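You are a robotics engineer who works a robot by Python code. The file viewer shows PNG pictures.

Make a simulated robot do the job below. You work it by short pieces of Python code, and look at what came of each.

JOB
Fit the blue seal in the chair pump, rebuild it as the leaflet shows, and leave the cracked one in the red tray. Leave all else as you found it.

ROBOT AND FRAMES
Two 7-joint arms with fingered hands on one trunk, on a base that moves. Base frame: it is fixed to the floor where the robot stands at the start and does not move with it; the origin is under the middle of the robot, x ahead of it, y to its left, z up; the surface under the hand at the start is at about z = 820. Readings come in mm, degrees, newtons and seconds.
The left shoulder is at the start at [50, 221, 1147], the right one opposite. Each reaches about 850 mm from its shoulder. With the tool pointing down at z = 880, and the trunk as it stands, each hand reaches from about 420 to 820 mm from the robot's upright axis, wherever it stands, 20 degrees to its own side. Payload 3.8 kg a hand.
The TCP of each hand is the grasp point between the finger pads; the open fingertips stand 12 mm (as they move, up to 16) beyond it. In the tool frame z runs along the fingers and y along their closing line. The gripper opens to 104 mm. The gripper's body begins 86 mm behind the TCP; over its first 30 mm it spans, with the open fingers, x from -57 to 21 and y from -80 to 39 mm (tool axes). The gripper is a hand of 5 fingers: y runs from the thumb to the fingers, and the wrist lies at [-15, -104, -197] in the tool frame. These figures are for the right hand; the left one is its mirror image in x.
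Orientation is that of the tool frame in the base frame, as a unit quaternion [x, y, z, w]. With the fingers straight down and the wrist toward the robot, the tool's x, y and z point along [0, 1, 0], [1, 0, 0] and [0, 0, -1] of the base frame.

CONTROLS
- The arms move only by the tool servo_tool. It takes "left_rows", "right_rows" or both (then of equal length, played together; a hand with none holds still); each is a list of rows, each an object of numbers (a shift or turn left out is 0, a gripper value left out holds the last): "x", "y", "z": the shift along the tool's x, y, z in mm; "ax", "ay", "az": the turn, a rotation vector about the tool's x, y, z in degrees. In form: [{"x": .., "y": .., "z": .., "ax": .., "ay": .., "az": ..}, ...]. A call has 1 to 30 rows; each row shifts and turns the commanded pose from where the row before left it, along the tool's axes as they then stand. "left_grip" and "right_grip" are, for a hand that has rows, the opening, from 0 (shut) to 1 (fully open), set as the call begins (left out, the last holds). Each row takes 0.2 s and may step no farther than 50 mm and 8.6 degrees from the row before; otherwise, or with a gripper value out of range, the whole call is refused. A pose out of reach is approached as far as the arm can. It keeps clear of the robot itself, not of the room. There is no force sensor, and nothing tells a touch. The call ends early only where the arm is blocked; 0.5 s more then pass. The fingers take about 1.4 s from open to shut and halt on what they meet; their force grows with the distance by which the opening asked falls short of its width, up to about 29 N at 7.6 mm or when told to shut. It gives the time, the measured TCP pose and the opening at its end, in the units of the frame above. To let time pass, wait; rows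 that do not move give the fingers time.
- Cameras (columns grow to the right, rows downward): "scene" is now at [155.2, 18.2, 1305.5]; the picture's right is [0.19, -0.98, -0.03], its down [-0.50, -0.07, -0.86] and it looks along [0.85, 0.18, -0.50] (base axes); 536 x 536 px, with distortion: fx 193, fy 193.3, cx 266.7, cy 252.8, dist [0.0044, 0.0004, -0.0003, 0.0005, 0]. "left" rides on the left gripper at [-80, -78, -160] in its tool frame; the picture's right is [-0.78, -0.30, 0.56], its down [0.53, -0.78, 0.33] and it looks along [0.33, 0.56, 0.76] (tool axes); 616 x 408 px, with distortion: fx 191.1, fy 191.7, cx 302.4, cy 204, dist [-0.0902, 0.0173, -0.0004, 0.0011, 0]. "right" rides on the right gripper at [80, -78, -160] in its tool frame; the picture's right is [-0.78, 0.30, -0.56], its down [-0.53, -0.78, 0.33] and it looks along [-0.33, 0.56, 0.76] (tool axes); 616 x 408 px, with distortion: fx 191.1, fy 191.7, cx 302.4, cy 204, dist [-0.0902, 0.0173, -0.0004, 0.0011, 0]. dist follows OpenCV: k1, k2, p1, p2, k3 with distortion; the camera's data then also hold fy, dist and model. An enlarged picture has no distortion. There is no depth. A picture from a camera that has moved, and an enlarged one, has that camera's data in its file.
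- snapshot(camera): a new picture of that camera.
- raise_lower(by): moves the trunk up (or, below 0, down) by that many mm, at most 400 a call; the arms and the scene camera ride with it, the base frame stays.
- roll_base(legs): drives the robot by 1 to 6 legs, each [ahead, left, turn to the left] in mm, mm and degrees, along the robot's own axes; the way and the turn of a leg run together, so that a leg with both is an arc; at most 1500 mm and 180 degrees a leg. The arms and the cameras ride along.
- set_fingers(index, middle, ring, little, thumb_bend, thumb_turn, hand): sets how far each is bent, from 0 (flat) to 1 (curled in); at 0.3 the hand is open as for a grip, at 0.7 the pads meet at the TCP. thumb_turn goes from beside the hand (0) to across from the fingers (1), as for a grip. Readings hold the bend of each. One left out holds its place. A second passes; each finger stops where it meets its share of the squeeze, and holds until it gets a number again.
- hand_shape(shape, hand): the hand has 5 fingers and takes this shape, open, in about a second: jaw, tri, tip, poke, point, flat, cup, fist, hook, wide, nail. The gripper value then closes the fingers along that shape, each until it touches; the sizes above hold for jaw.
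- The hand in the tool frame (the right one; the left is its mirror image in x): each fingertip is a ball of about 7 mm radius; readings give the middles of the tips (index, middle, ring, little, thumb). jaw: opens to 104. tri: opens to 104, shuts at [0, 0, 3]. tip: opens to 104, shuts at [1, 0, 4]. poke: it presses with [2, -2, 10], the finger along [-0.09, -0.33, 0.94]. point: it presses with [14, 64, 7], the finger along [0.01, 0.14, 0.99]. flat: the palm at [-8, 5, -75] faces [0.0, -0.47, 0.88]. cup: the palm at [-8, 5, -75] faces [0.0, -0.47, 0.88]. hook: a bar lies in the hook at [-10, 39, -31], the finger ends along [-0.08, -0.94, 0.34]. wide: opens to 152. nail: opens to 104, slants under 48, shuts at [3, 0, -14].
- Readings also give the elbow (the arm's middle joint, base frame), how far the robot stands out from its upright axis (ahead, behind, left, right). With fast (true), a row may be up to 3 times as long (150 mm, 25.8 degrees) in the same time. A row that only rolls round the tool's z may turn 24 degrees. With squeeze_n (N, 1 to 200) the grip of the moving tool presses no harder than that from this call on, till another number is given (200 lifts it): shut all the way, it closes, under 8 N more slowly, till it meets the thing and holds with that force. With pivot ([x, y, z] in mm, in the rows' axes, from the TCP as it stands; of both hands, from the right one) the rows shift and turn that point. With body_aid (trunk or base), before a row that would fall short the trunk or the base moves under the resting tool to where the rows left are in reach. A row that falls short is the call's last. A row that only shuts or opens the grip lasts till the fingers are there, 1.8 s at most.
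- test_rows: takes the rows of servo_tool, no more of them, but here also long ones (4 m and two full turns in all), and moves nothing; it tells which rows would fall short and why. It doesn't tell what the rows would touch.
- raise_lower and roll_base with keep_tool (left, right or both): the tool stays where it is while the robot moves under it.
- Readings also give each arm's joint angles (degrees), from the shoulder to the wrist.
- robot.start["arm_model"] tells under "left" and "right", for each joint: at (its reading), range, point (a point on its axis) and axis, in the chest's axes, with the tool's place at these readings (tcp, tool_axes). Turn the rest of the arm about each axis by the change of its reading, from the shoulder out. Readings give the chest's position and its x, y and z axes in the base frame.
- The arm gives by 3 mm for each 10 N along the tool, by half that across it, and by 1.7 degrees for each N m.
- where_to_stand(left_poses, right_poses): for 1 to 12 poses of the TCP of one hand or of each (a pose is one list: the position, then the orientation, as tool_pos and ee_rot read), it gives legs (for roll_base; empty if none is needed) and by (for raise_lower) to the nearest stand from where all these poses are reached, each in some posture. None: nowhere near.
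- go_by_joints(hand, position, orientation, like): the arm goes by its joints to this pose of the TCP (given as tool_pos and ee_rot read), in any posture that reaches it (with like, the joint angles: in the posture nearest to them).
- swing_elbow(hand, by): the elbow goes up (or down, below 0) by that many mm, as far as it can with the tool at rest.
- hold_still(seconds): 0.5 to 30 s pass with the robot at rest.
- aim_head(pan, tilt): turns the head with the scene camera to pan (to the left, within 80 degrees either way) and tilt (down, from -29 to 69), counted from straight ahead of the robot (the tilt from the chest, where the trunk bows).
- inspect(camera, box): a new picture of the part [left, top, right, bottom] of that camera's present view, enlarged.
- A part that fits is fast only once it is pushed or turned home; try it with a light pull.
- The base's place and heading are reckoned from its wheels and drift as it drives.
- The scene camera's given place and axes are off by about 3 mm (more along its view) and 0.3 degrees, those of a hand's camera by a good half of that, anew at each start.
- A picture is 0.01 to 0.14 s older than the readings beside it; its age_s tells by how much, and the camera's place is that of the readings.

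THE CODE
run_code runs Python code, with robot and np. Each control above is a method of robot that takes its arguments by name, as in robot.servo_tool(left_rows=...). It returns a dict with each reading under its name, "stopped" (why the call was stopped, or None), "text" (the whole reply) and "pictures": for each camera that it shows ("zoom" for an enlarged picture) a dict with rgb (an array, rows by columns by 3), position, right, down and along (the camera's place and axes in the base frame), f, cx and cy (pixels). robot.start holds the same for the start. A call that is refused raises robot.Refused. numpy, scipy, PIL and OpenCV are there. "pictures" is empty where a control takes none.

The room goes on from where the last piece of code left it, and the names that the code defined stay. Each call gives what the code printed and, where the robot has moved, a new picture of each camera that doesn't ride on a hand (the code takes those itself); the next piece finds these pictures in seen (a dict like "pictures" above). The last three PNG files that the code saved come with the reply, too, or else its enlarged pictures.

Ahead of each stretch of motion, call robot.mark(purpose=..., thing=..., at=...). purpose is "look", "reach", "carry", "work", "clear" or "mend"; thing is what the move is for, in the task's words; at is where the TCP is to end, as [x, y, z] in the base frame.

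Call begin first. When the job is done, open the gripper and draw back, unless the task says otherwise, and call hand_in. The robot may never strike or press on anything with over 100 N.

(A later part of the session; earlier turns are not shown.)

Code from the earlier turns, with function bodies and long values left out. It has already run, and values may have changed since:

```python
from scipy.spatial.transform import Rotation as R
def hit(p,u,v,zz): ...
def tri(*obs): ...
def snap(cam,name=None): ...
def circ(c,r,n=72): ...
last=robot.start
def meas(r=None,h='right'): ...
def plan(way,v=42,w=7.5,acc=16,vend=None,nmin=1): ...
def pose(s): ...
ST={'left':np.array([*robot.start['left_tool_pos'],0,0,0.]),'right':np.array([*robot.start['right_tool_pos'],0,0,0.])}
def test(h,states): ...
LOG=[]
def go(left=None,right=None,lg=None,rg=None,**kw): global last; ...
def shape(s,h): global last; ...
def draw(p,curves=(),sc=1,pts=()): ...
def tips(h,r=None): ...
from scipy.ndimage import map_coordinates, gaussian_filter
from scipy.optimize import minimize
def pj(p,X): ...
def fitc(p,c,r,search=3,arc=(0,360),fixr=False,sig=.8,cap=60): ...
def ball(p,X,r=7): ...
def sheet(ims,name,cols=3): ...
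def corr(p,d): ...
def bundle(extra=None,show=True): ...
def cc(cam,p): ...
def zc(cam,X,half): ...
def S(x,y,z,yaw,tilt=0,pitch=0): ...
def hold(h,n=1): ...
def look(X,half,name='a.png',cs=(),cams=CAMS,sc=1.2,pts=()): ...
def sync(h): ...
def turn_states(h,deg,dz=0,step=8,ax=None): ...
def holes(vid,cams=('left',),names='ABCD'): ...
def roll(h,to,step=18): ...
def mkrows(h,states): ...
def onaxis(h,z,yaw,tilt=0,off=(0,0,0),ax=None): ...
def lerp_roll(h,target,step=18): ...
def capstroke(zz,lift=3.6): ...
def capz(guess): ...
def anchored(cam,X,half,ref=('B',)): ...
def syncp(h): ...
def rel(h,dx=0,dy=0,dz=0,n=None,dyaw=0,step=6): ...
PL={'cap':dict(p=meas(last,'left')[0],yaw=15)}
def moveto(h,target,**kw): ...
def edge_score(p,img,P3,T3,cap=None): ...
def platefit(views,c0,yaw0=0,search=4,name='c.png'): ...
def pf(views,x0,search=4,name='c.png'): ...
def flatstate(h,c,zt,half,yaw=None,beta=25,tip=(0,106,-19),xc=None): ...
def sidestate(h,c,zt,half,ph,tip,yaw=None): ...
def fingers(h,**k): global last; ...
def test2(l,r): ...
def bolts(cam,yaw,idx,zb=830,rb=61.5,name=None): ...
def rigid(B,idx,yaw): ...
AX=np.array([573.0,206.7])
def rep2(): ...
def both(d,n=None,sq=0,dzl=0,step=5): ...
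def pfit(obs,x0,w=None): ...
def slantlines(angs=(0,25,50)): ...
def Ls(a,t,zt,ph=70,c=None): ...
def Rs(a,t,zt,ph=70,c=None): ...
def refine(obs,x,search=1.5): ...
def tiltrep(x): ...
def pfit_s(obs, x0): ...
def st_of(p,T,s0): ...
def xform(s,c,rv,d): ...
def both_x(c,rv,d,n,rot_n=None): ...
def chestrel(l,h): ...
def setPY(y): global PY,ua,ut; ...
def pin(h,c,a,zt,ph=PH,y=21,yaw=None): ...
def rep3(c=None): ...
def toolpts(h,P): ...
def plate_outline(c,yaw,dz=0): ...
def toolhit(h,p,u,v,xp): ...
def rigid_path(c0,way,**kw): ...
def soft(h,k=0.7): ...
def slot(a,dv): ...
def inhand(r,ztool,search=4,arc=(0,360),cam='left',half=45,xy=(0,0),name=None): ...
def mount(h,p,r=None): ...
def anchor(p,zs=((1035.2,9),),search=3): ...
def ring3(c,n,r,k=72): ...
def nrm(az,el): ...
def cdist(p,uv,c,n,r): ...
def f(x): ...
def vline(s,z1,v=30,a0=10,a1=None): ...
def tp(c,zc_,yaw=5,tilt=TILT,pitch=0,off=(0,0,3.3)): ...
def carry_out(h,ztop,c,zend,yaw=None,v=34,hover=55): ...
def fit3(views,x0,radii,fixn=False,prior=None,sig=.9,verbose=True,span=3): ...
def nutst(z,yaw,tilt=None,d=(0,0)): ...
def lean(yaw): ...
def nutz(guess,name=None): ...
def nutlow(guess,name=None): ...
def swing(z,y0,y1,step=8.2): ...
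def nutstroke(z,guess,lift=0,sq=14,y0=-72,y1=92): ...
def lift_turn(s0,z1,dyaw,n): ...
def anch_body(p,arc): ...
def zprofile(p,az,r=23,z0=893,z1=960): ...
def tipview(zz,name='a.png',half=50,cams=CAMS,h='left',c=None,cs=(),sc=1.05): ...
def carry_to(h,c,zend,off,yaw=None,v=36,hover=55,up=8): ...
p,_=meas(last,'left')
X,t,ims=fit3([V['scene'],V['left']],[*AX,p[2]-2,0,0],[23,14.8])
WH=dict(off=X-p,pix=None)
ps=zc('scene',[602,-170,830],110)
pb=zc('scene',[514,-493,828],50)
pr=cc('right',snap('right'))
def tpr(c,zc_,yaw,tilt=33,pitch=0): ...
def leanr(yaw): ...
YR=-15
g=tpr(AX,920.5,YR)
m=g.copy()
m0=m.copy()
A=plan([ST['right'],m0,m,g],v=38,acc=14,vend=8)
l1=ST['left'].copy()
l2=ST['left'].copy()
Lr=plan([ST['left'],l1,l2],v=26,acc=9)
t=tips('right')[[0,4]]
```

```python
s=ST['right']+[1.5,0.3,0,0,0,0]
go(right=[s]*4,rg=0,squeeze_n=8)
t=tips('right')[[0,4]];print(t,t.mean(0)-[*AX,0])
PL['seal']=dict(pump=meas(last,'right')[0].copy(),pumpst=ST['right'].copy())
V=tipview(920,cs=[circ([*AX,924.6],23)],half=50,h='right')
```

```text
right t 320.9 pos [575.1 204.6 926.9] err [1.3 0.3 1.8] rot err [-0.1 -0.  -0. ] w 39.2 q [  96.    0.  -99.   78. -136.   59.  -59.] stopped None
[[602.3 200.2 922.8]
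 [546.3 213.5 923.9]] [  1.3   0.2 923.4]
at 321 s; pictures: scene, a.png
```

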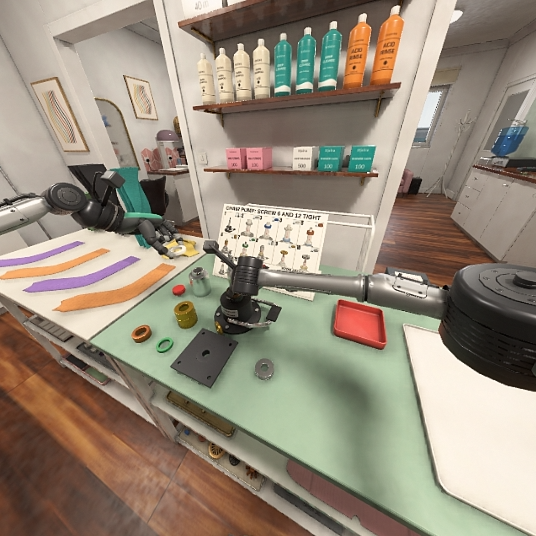

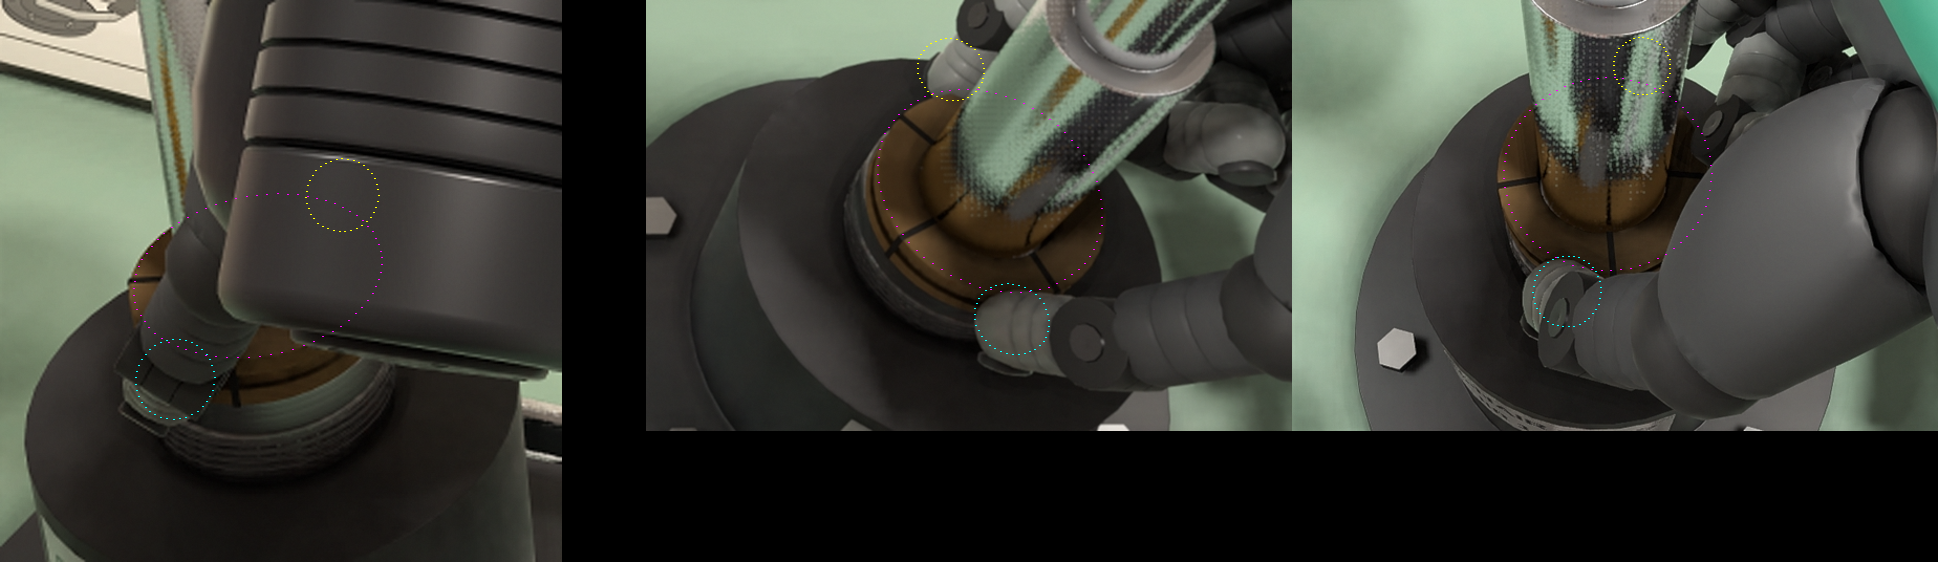

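```python
robot.mark(purpose='carry',thing='cracked seal to the red tray',at=[600,-148,835])
go(right=vline(ST['right'],1073,v=22,a0=6,a1=14))
p,_=meas(last,'right')
V=tipview(p[2]-5,half=45,h='right')
X,t,ims=fit3([V['left'],V['right']],[*AX,p[2]-1,0,0],[23,14.8]);print(X-p)
W=[zc(c,[*AX,915],55) for c in ('scene','left')]
sheet(ims+[draw(w,[circ([*AX,913.4],23)]) for w in W],'b.png',2)
```

```text
right t 323.2 pos [ 573.2  204.6 1074.1] err [-0.6  0.3  1.1] rot err [-0.1 -0.  -0. ] w 39.3 q [ 109.    1.  -89.   77. -121.   68.  -70.] stopped None
ring [ 570.5  207.8 1072.8] tilt [-0.5 -0.3] res [0.6 0.6]
[-2.7  3.2 -1.3]
at 323 s; pictures: scene, a.png, b.png
```

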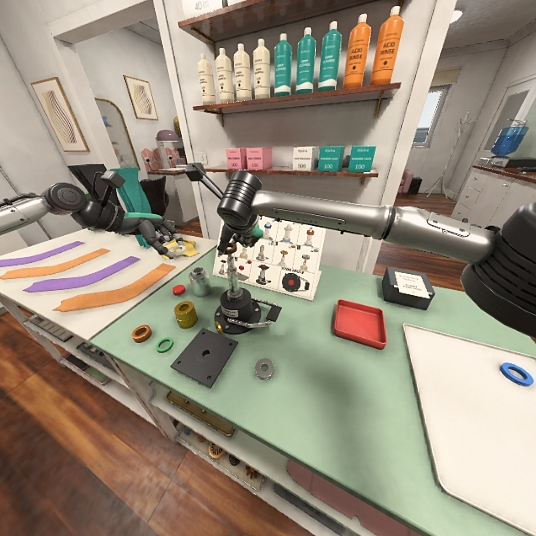

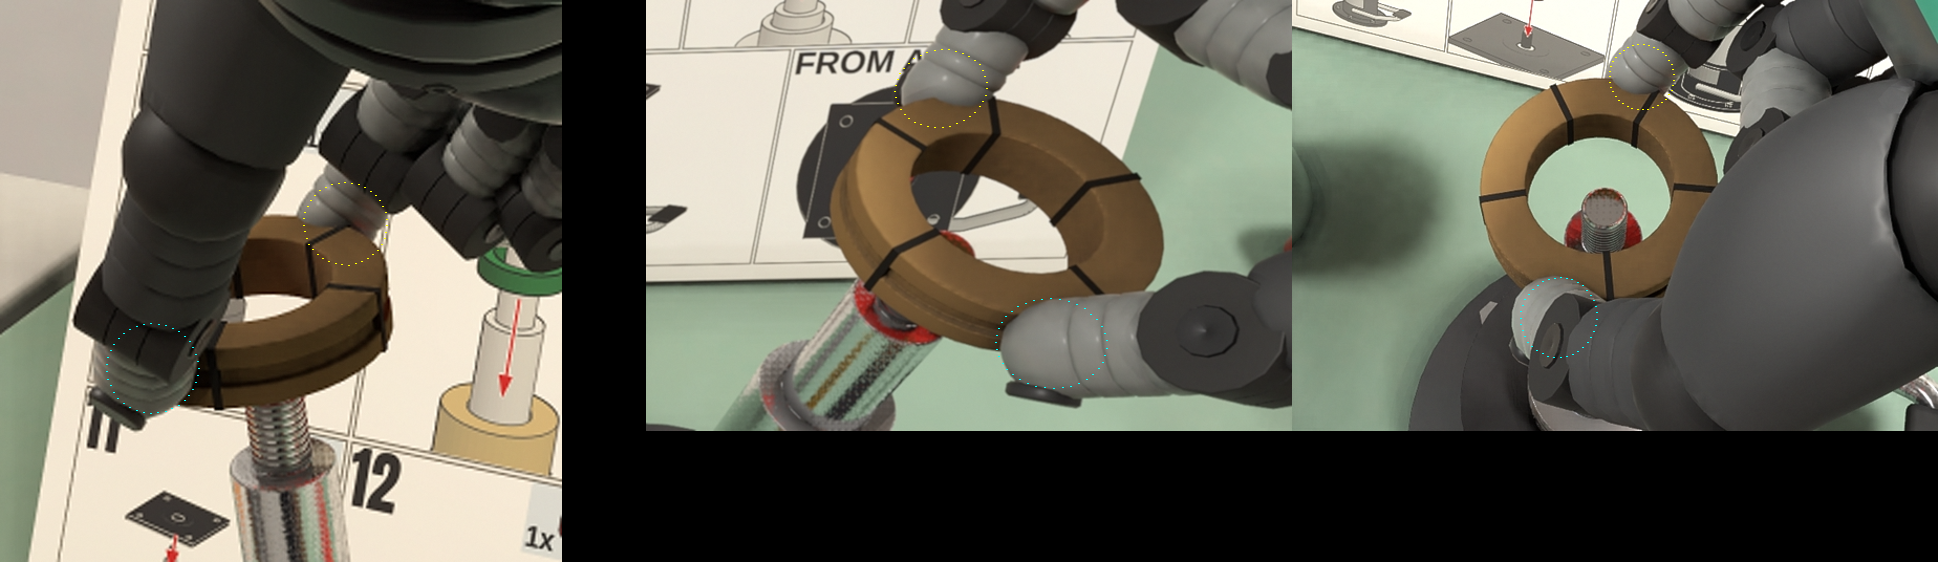

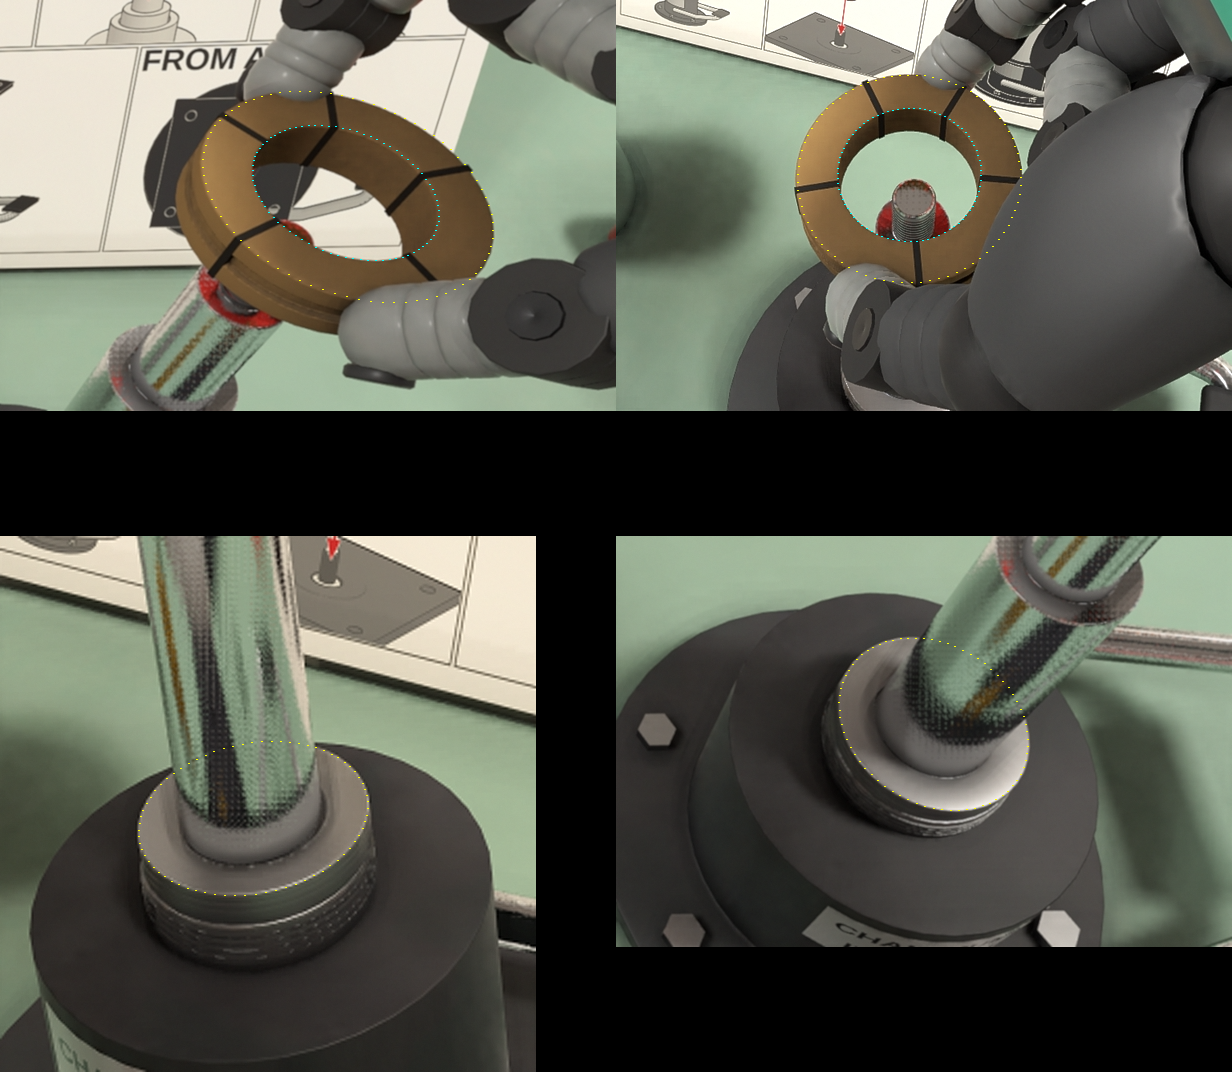

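```python
RS=dict(top=ST['right'].copy(),X=X.copy(),p=p.copy())
s0=ST['right'].copy();e=S(601,-152,836.5,-22,30)
m1=s0+(e-s0)*.15;m1[2]=s0[2]+6
m2=s0+(e-s0)*.72;m2[2]=s0[2]-75
m3=e.copy();m3[2]=900
st=plan([s0,m1,m2,m3,e],v=38,acc=14,vend=6);print(test('right',st),len(st))
go(right=st)
p,_=meas(last,'right')
V=look([599,-160,835],80,'a.png',cams=('scene','right'),sc=1.5)
X,t,ims=fit3([V['scene'],V['right']],[599,-149,p[2]-1,3,0],[23,14.6]);print(X-p)
```

```text
every row is in reach 17
right t 326.9 pos [ 599.7 -151.5  838. ] err [-1.3  0.5  1.5] rot err [ 0.2 -0.1  0.1] w 39.3 q [  87.   54. -101.  102. -144.   41.  -72.] stopped None
ring [ 599.4 -150.2  836.1] tilt [-2.5  1.4] res [0.4 0.4]
[-0.3  1.3 -1.9]
at 327 s; pictures: scene, a.png
```

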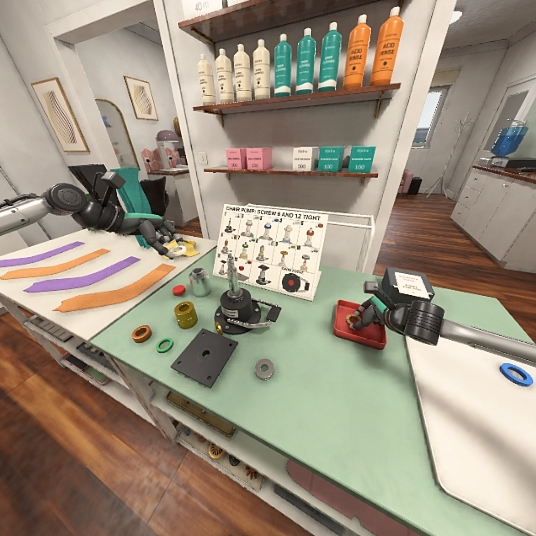

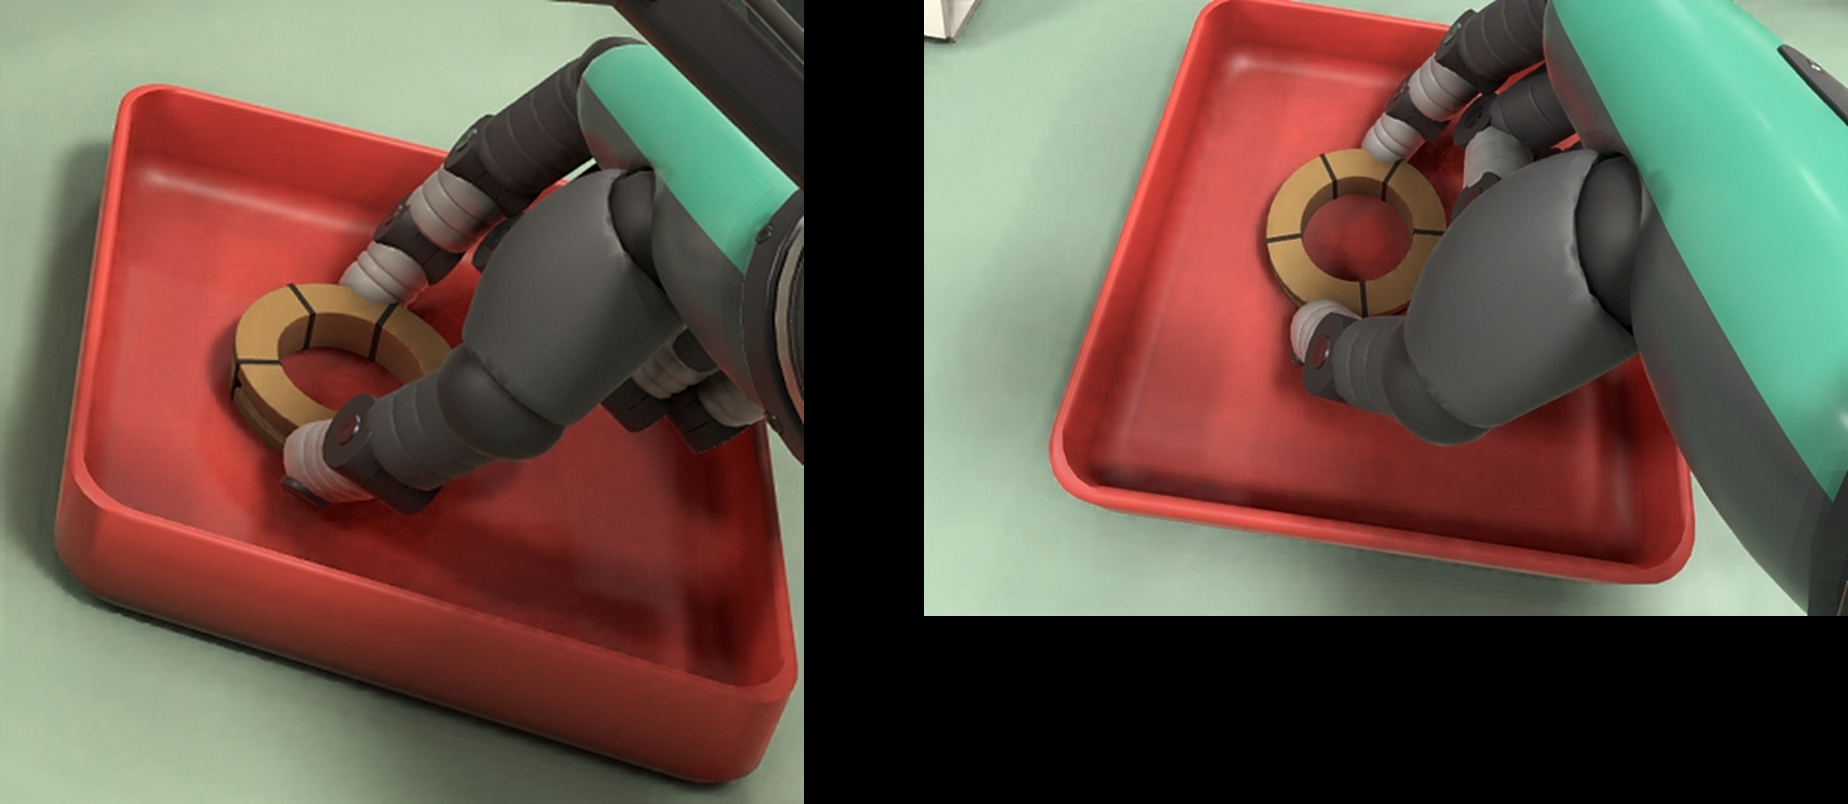

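```python
go(right=rel('right',dz=-2.8,n=1))
robot.mark(purpose='clear',thing='cracked seal in the red tray',at=[590,-175,900])
go(right=hold('right',2),rg=0.56)
g=tpr([507.5,-481.5],829,-42,33);hv=g.copy();hv[2]+=26
robot.mark(purpose='reach',thing='blue seal',at=[float(v) for v in g[:3]])
m0=ST['right'].copy();m0[2]+=62
m1=ST['right']+(hv-ST['right'])*.5;m1[2]=915
m2=hv.copy();m2[2]+=36
st=plan([ST['right'],m0,m1,m2,hv],v=40,acc=14,vend=10);print(test('right',st),len(st))
go(right=st,rg=0.58)
V=look([507.5,-481.5,835],50,'a.png',cams=('scene','right'),sc=1.5)
X,t,ims=fit3([V['scene'],V['right']],[507.5,-481.5,832,0,0],[23,14.6],span=5);sheet(ims,'b.png',2)
t=tips('right')[[0,4]];print(t,t.mean(0))
```

```text
right t 327.3 pos [ 601.7 -152.   836.4] err [0.7 0.  2.7] rot err [ 0.2 -0.1  0.1] w 39.5 q [  87.   53. -101.  101. -144.   41.  -72.] stopped None
right t 329.2 pos [ 600.4 -152.7  836.1] err [-0.6 -0.7  2.4] rot err [ 0.2 -0.1  0.1] w 46.4 q [  87.   53. -101.  102. -144.   41.  -72.] stopped None
every row is in reach 15
right t 332.7 pos [ 503.  -483.2  858.7] err [-2.6  0.4 -0.9] rot err [-0.1  0.2 -0. ] w 59.1 q [  91.   97. -106.  104. -122.   24.  -98.] stopped None
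ring [ 505.7 -478.1  835.1] tilt [-0.1 -0.9] res [0.3 0.3]
[[ 532.2 -505.7  855.8]
 [ 475.3 -456.6  856.6]] [ 503.7 -481.1  856.2]
at 333 s; pictures: scene, a.png, b.png
```

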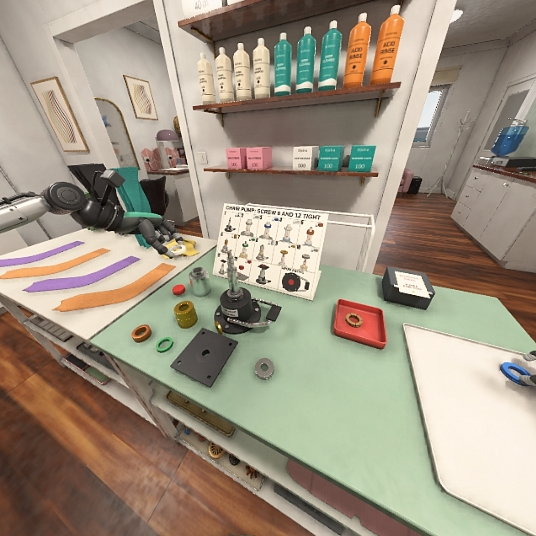

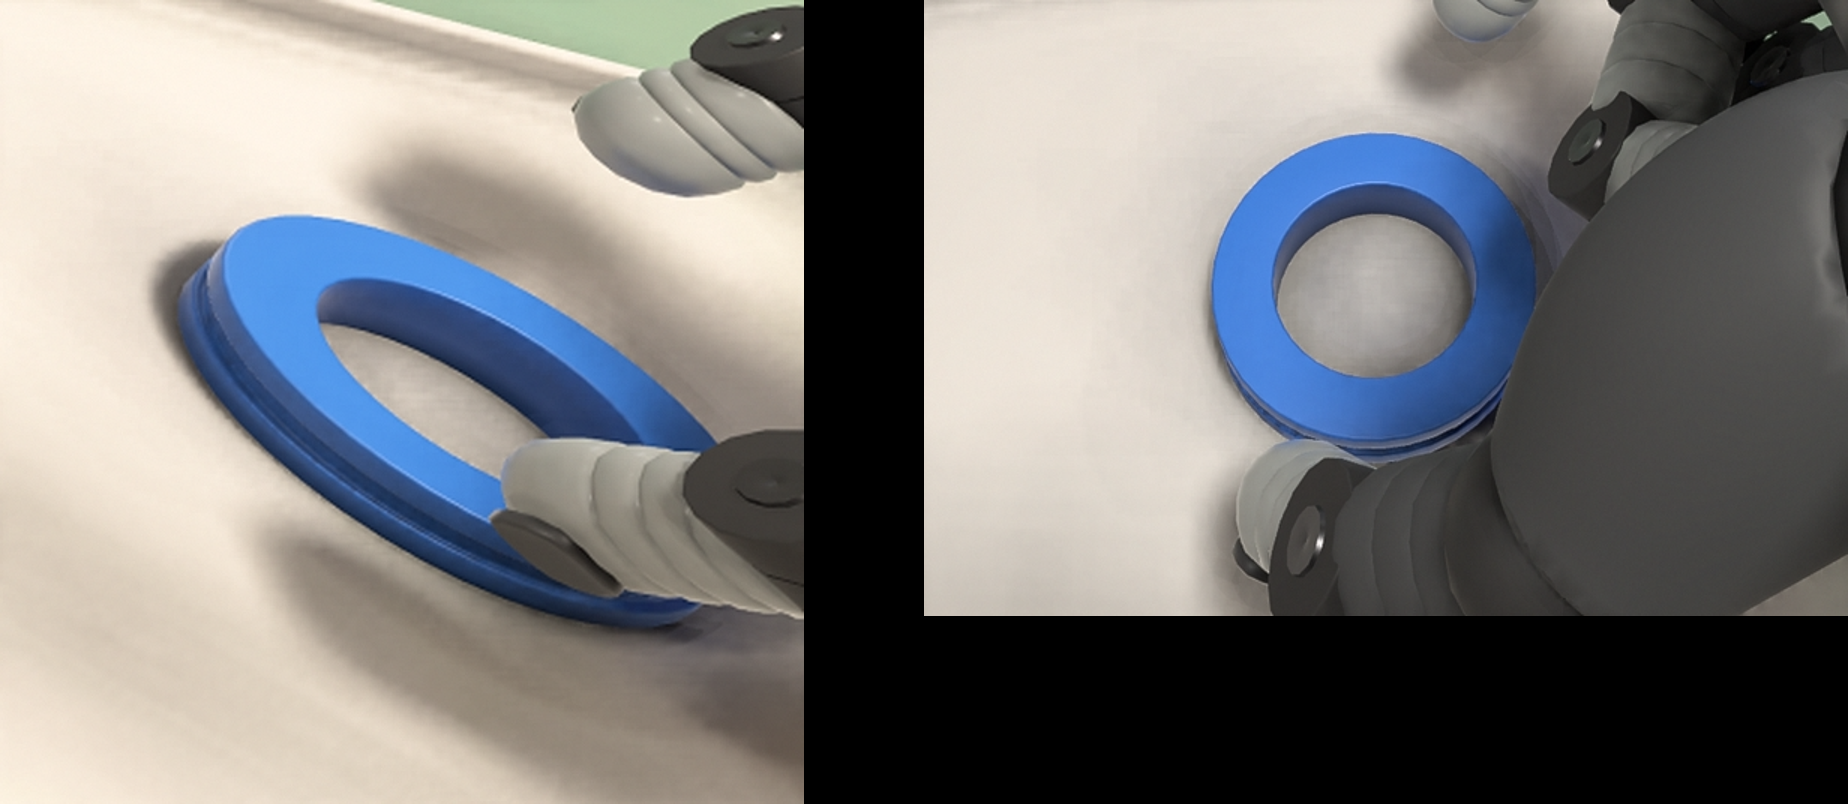

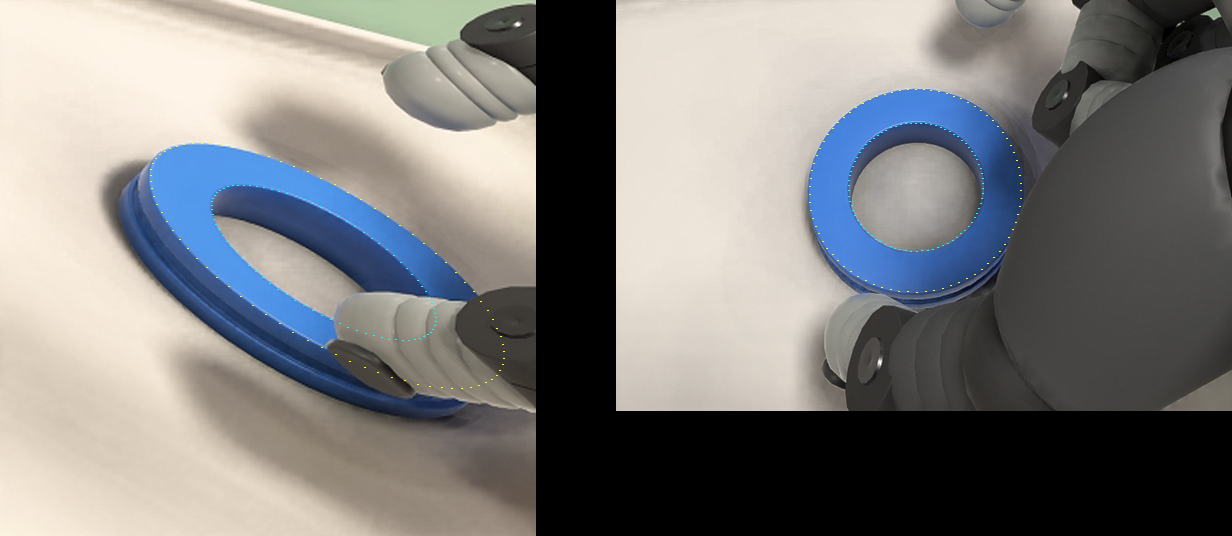

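```python
def mono(p,X0,radii,tilt=(0,0),freer=False,freet=False,sig=.9):
    img=gaussian_filter(p['rgb'].astype(float),(sig,sig,0))
    t=np.linspace(0,2*np.pi,120,endpoint=False);U=np.c_[np.cos(t),np.sin(t),0*t];Tg=np.c_[-np.sin(t),np.cos(t),0*t]
    X0=np.array(X0,float);w=X0-p['position'];w/=np.linalg.norm(w);a=np.cross(w,[0,0,1.]);a/=np.linalg.norm(a);b=np.cross(w,a)
    def un(y):
        rr=list(radii)
        if freer: rr[-1]+=y[3]
        tl=np.array(tilt,float)+(y[4:6] if freet else 0)
        return X0+y[0]*a+y[1]*b+y[2]*w,rr,tl
    def sc(y):
        c,rr,tl=un(y);M=R.from_rotvec(np.radians([*tl,0])).as_matrix()
        return -np.mean([np.mean(edge_score(p,img,c+r*U@M.T,Tg@M.T)) for r in rr])
    g=np.arange(-2.4,2.5,.4);_,i,j=min((sc(np.array([i,j,0,0,0,0.])),i,j) for i in g for j in g)
    o=minimize(sc,[i,j,0,0,0,0],method='Powell',options=dict(xtol=.01,ftol=1e-5,direc=np.diag([.2,.2,1,.1,1,1])))
    return un(o.x)
Xm,rr,tl=mono(V['right'],X,[23,14.5],freer=True);print(Xm,rr)
p,T=meas(last,'right');print('mono-TCP',Xm-p,'tri-TCP',X-p, 'tips',tips('right')[[0,4]].mean(0)-p)
Xs,rr,tl=mono(V['scene'],X,[23,14.5],freer=True);print(Xs,rr)
```

```text
[ 505.8 -478.2  835.3] [23, np.float64(14.543195634472223)]
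mono-TCP [  2.8   5.  -23.4] tri-TCP [  2.7   5.1 -23.6] tips [ 0.7  2.1 -2.5]
[ 505.  -477.6  835.7] [23, np.float64(14.507364949670519)]
at 333 s; pictures: none, as the robot has not moved
```

```python
d=np.array([2.0,2.9,-20.6,0,0,0]);s0=ST['right'].copy()
st=[s0+d*np.array([min(1,k*1.6),min(1,k*1.6),k,0,0,0]) for k in (.3,.65,.9,1)]
go(right=st)
p,T=meas(last,'right');v=zc('right',X,45);Xm,rr,tl=mono(v,p+[0.7,2.1,-2.8],[23,14.5]);print('ring-TCP',Xm-p)
V=tipview(833,half=45,h='right',c=Xm,cams=('scene','right'),cs=[circ(Xm,23)],sc=1.4)
```

```text
right t 333.7 pos [ 503.9 -482.1  837.1] err [-3.7 -1.4 -1.9] rot err [-0.1  0.2 -0. ] w 59.1 q [  90.   95. -108.  102. -128.   21.  -92.] stopped None
ring-TCP [ 1.8  4.9 -1.6]
at 334 s; pictures: scene, a.png
```

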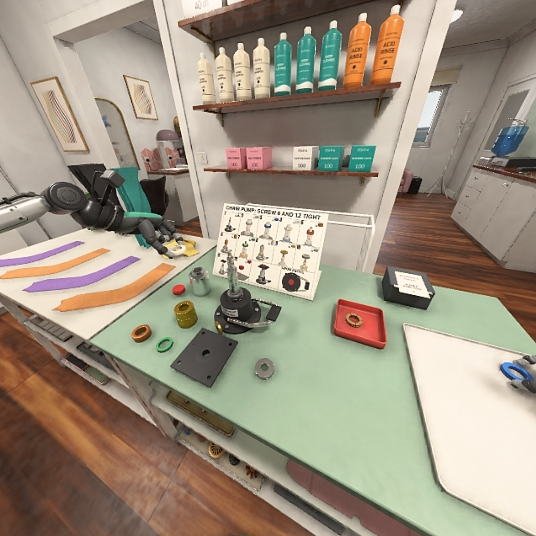

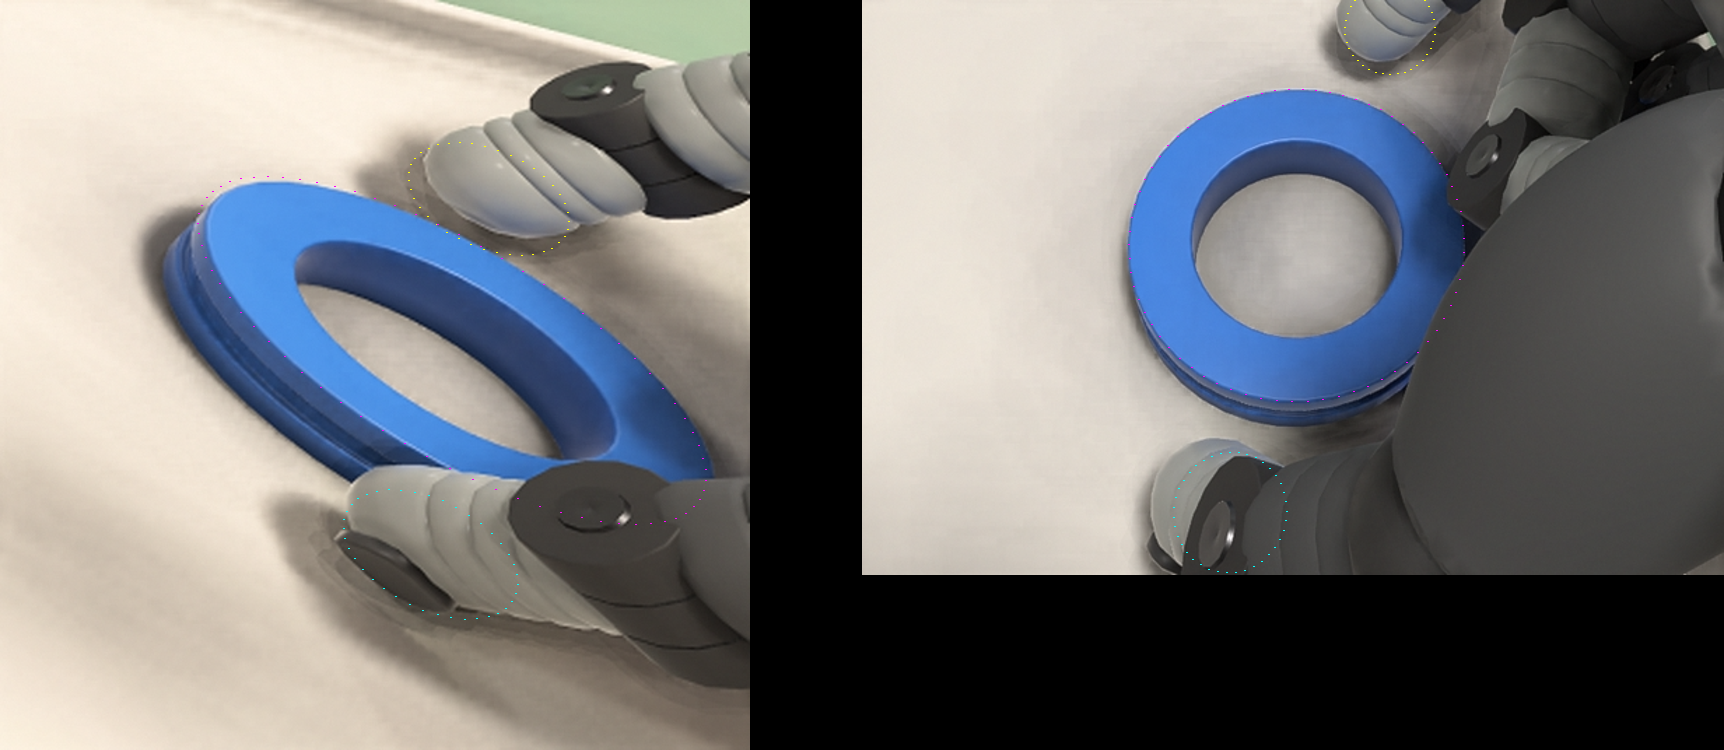

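```python
s=ST['right']+[0.3,0.9,0.2,0,0,0]
go(right=[s]*4,rg=0,squeeze_n=8)
robot.mark(purpose='carry',thing='blue seal to the pump',at=[573,205,925])
go(right=vline(ST['right'],ST['right'][2]+40,v=16,a0=6,a1=14))
p,T=meas(last,'right');v=zc('right',p,45);Xm,rr,tl=mono(v,p+[1.5,3.5,-1.6],[23,14.5],freet=True);print('ring-TCP',Xm-p,tl)
V=tipview(Xm[2],half=45,h='right',c=Xm,cams=('scene','right'),cs=[circ(Xm,23)],sc=1.4)
X,t,ims=fit3([V['scene'],V['right']],[*Xm,0,0],[23,14.5]);print(X-p)
```

```text
right t 335.6 pos [ 504.7 -480.3  840.6] err [-3.2 -0.5  1.4] rot err [-0.2  0.1 -0. ] w 38.3 q [  90.   95. -108.  103. -128.   21.  -92.] stopped None
right t 337.1 pos [ 507.  -479.9  879.2] err [-0.9 -0.1 -0. ] rot err [-0.1  0.1  0. ] w 26.3 q [  91.   98. -102.  106. -119.   27. -100.] stopped None
ring-TCP [ 4.4  3.8 -3.8] [-3.6  4.8]
ring [ 513.  -480.2  873. ] tilt [ 1.4 -0.4] res [0.6 0.6]
[ 6.  -0.3 -6.2]
at 338 s; pictures: scene, a.png
```

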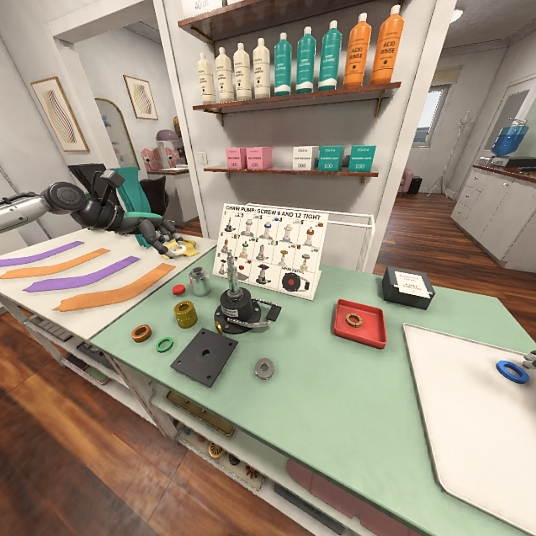

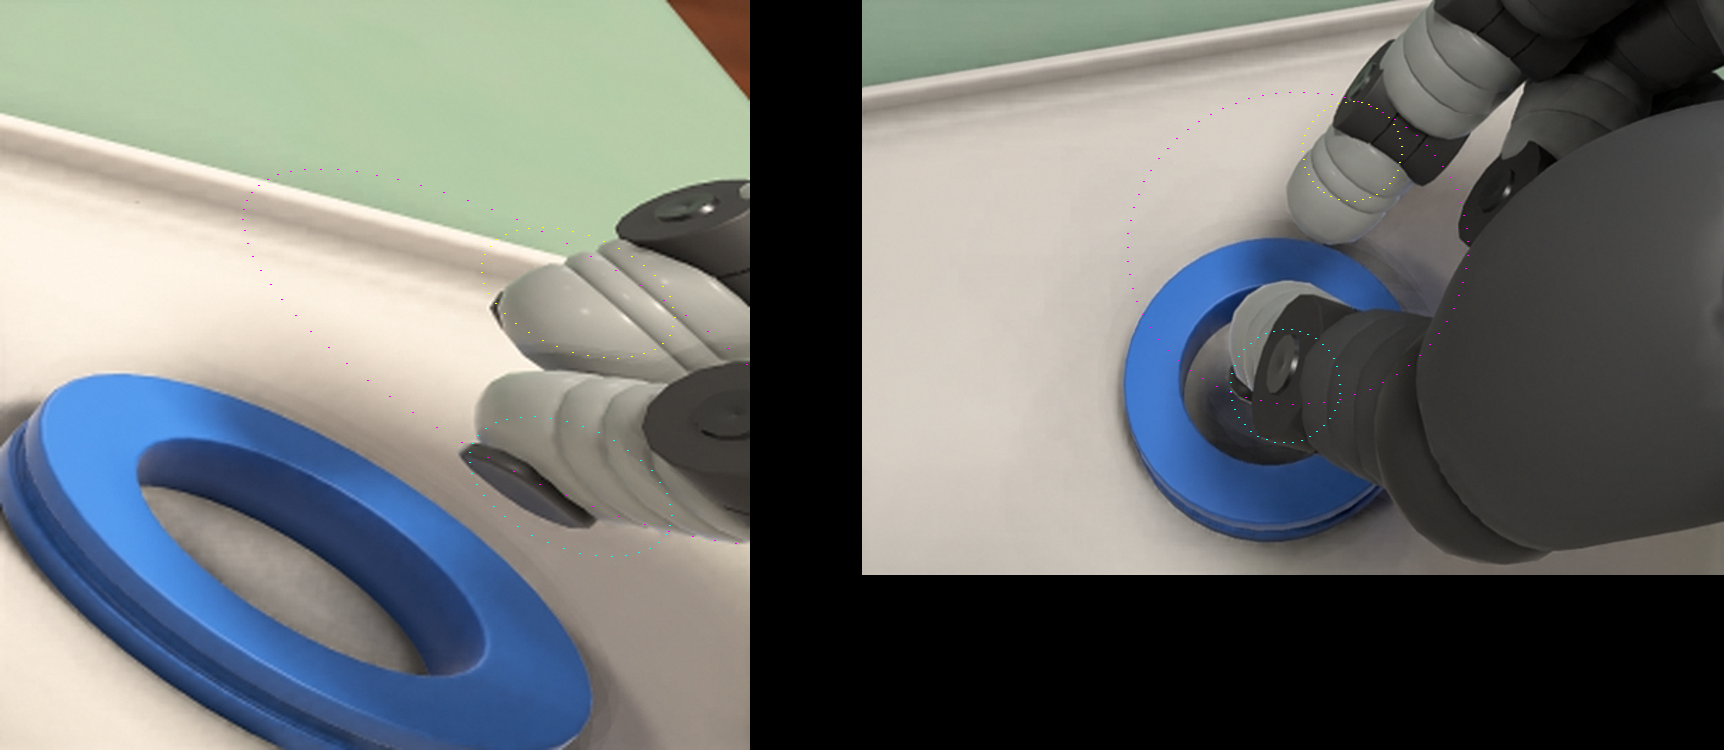

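```python
V=look([510,-474,835],45,'a.png',cams=('scene','right'),sc=1.5)
Xs,rr,tl=mono(V['scene'],hit(V['scene'],*pj(V['scene'],[510,-474,835.5]),835.5),[23,14.5]);print(Xs)
c,_,_=fitc(V['scene'],[509,-474,835.5],23,search=8,fixr=True);print(c)
c,_,_=fitc(V['right'],[509,-474,835.5],23,search=8,fixr=True);print(c)
for r in LOG[-4:]:
    print(r['t'],r['right_tool_pos'],r['right_fingertips'][0],r['right_fingertips'][4],r['right_bend'],r['right_joint angles'],r['right_gripper_width'],r['chest position'])
print(robot.snapshot(camera='right')['text'][:900])
```

```text
[ 508.7 -472.5  835.2]
[ 508.5 -472.2  835.5]
[ 509.  -470.8  835.5]
332.7 [503.0, -483.2, 858.7] [0.8, 36.7, 4.0] [-0.1, -38.4, 2.4] [0.47, 0.93, 0.95, 0.96, 0.47, 1.0] [91.2, 97.2, -105.6, 104.3, -122.1, 23.5, -98.1] 59.1 [10.6, 0.3, 1154.2]
333.7 [503.9, -482.1, 837.1] [0.8, 36.7, 4.0] [-0.1, -38.4, 2.4] [0.47, 0.93, 0.95, 0.96, 0.47, 1.0] [89.8, 95.1, -107.7, 102.5, -127.5, 20.7, -92.5] 59.1 [10.7, 0.4, 1154.2]
335.6 [504.7, -480.3, 840.6] [0.0, 25.3, 3.7] [0.2, -29.0, 3.6] [0.56, 0.98, 0.99, 1.0, 0.55, 1.0] [89.8, 95.1, -107.6, 102.7, -127.7, 20.9, -92.2] 38.3 [10.4, 0.6, 1154.2]
337.1 [507.0, -479.9, 879.2] [1.6, 15.9, 3.0] [-0.4, -19.1, 2.0] [0.65, 0.99, 1.0, 1.0, 0.6, 1.0] [90.8, 98.0, -102.1, 105.8, -119.3, 26.6, -100.5] 26.3 [10.7, 0.4, 1154.2]
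taken
at 338 s; pictures: a.png
```

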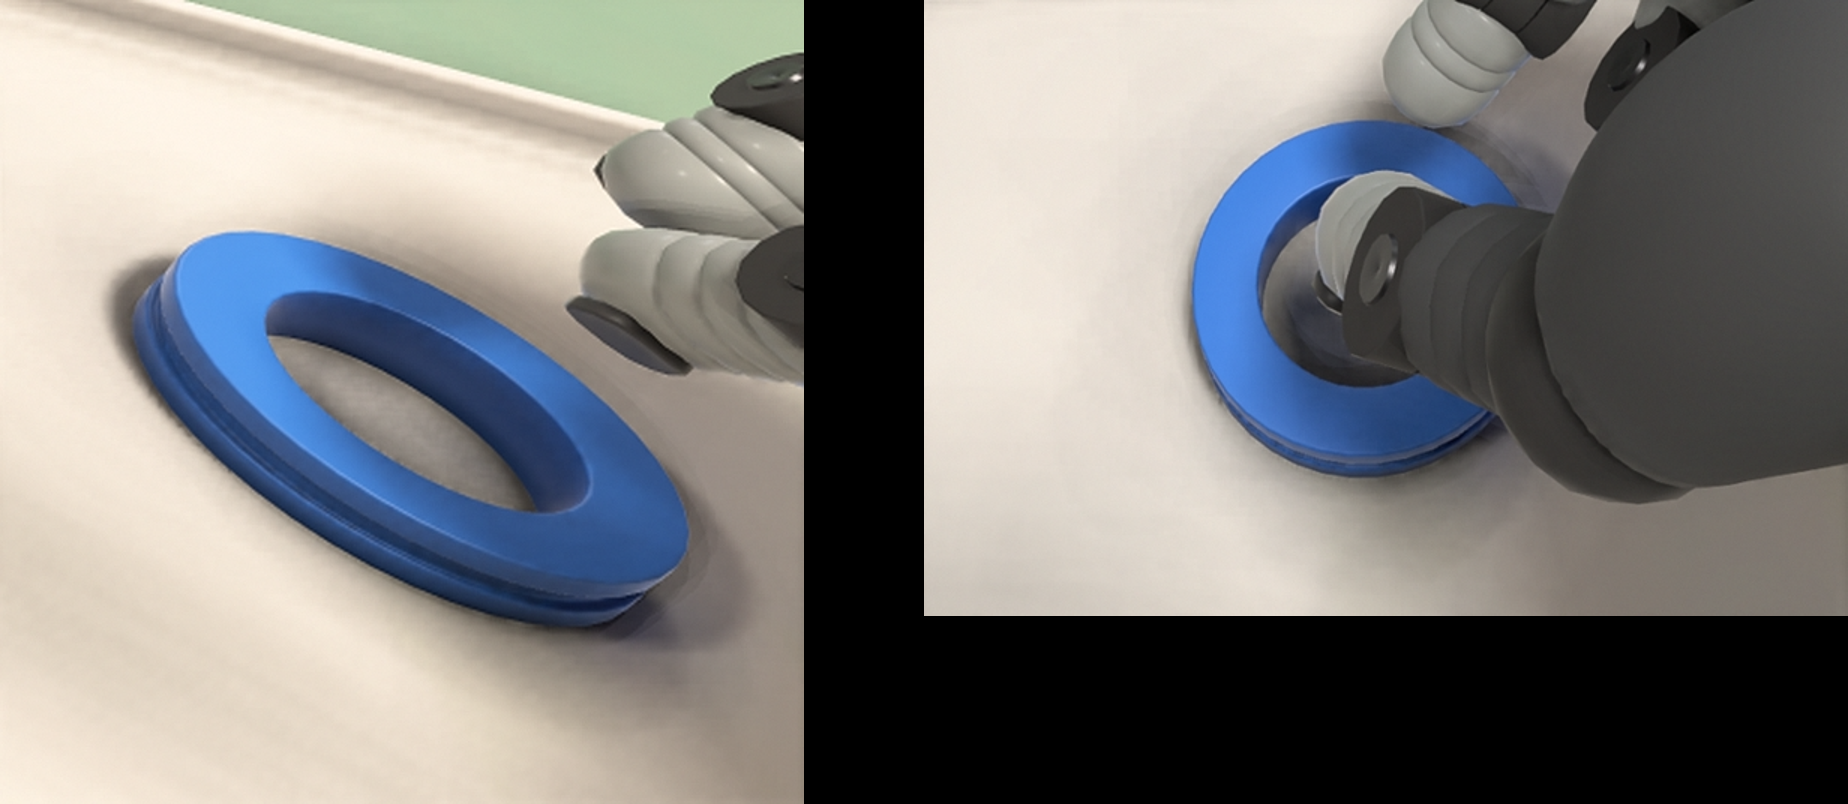

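```python
g=S(511.7,-473.4,835.7,-42,31)
robot.mark(purpose='mend',thing='blue seal',at=[float(v) for v in g[:3]])
hv=g.copy();hv[2]+=24
go(right=plan([ST['right'],hv],v=8,acc=5),rg=0.56)
go(right=vline(ST['right'],g[2],v=9,a0=6,a1=3))
def campos(h,v=None):
    v=v or snap(h);T=meas(last,h)[1]
    return v['position']-T@np.array([80 if h=='right' else -80,-78,-160.])
print('cam TCP',campos('right'))
p,T=meas(last,'right');v=zc('right',p,45);Xm,rr,tl=mono(v,[509,-471.5,835.3],[23,14.5]);print('ring',Xm,'ring-TCP',Xm-p)
V=tipview(833,half=45,h='right',c=Xm,cams=('scene','right'),cs=[circ(Xm,23)],sc=1.4)
```

```text
right t 339.2 pos [ 509.8 -472.1  860.1] err [-1.9  1.3  0.4] rot err [ 0.1 -0.2 -0.1] w 58.1 q [  90.   96. -103.  105. -126.   26.  -95.] stopped None
right t 340.4 pos [ 511.2 -473.3  836.8] err [-0.5  0.1  1.1] rot err [ 0.3 -0.2  0. ] w 58.1 q [  88.   94. -105.  103. -130.   23.  -90.] stopped None
cam TCP [ 511.6 -473.4  835.7]
ring [ 510.  -471.9  834.9] ring-TCP [-1.2  1.4 -1.9]
at 340 s; pictures: scene, a.png
```

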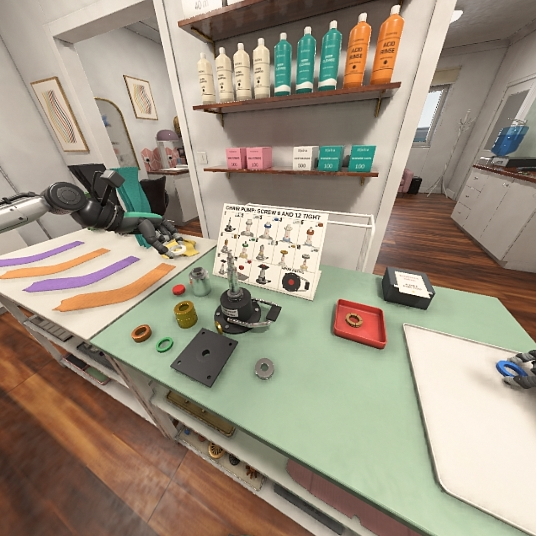

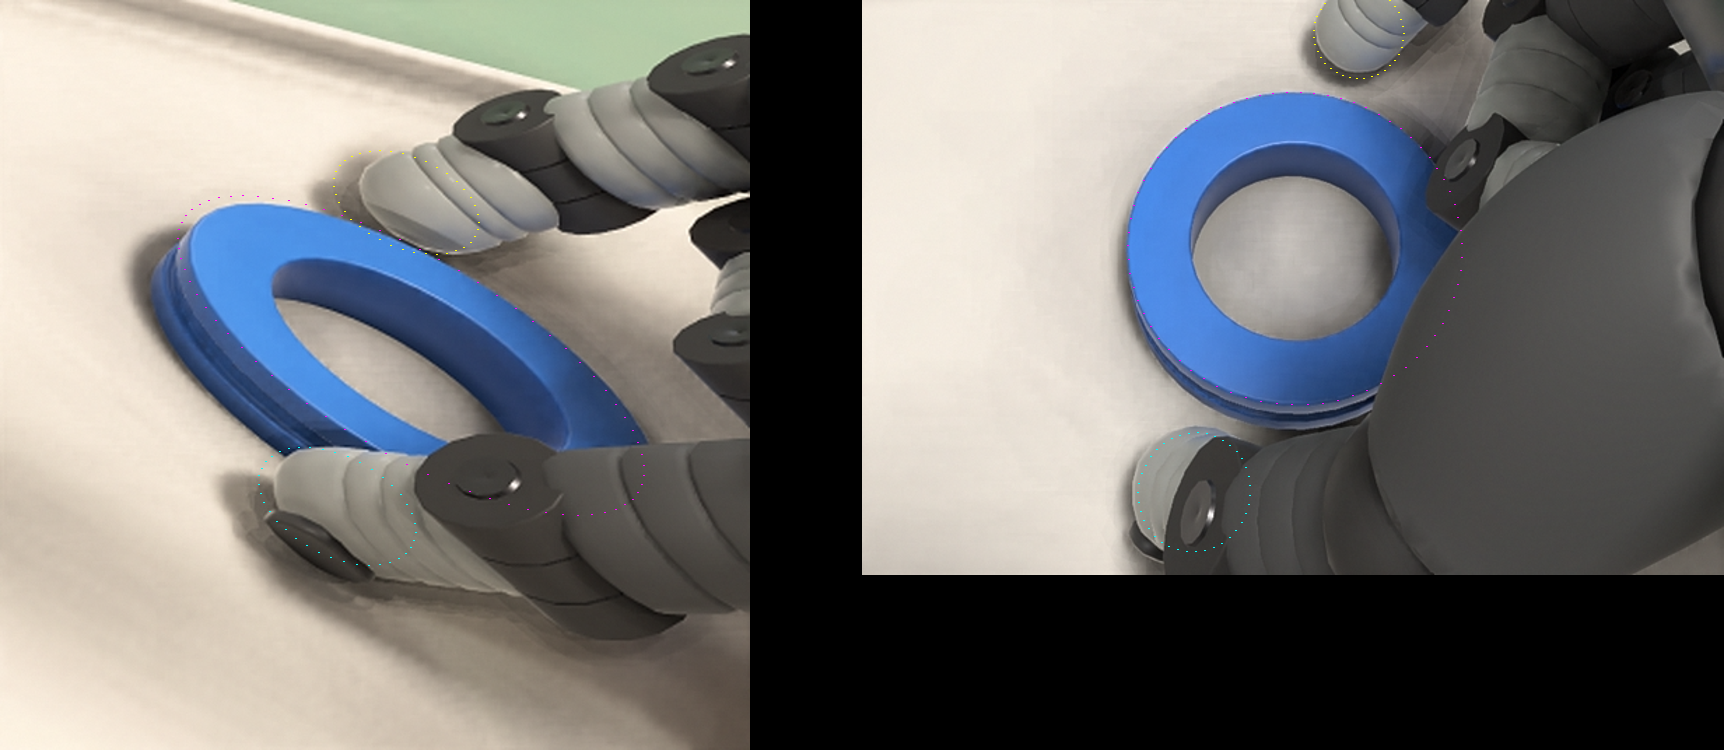

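```python
s=ST['right']+[-1.1,-1.3,-0.4,0,0,0]
go(right=[s]*5,rg=0,squeeze_n=6)
def ringhand(h,guess_off,radii,freet=False,half=45):
    v=zc(h,meas(last,h)[0],half);tcp=campos(h);Xm,rr,tl=mono(v,tcp+np.array(guess_off,float),radii,freet=freet)
    print('camTCP',tcp,'cmd err',tcp-ST[h][:3],'ring',Xm,'ring-TCP',Xm-tcp,'tilt',tl);return Xm,tcp
Xm,tcp=ringhand('right',[-0.5,2.5,-1],[23,14.5])
V=tipview(833,half=45,h='right',c=Xm,cams=('scene','right'),cs=[circ(Xm,23)],sc=1.4)
```

```text
right t 341.8 pos [ 509.3 -474.9  836.9] err [-1.3 -0.2  1.6] rot err [ 0.  -0.3  0.1] w 40.7 q [  88.   94. -105.  103. -130.   23.  -90.] stopped None
camTCP [ 508.5 -476.9  835.8] cmd err [-2.1 -2.2  0.5] ring [ 506.5 -472.8  835.2] ring-TCP [-2.   4.1 -0.6] tilt [0. 0.]
at 342 s; pictures: scene, a.png
```

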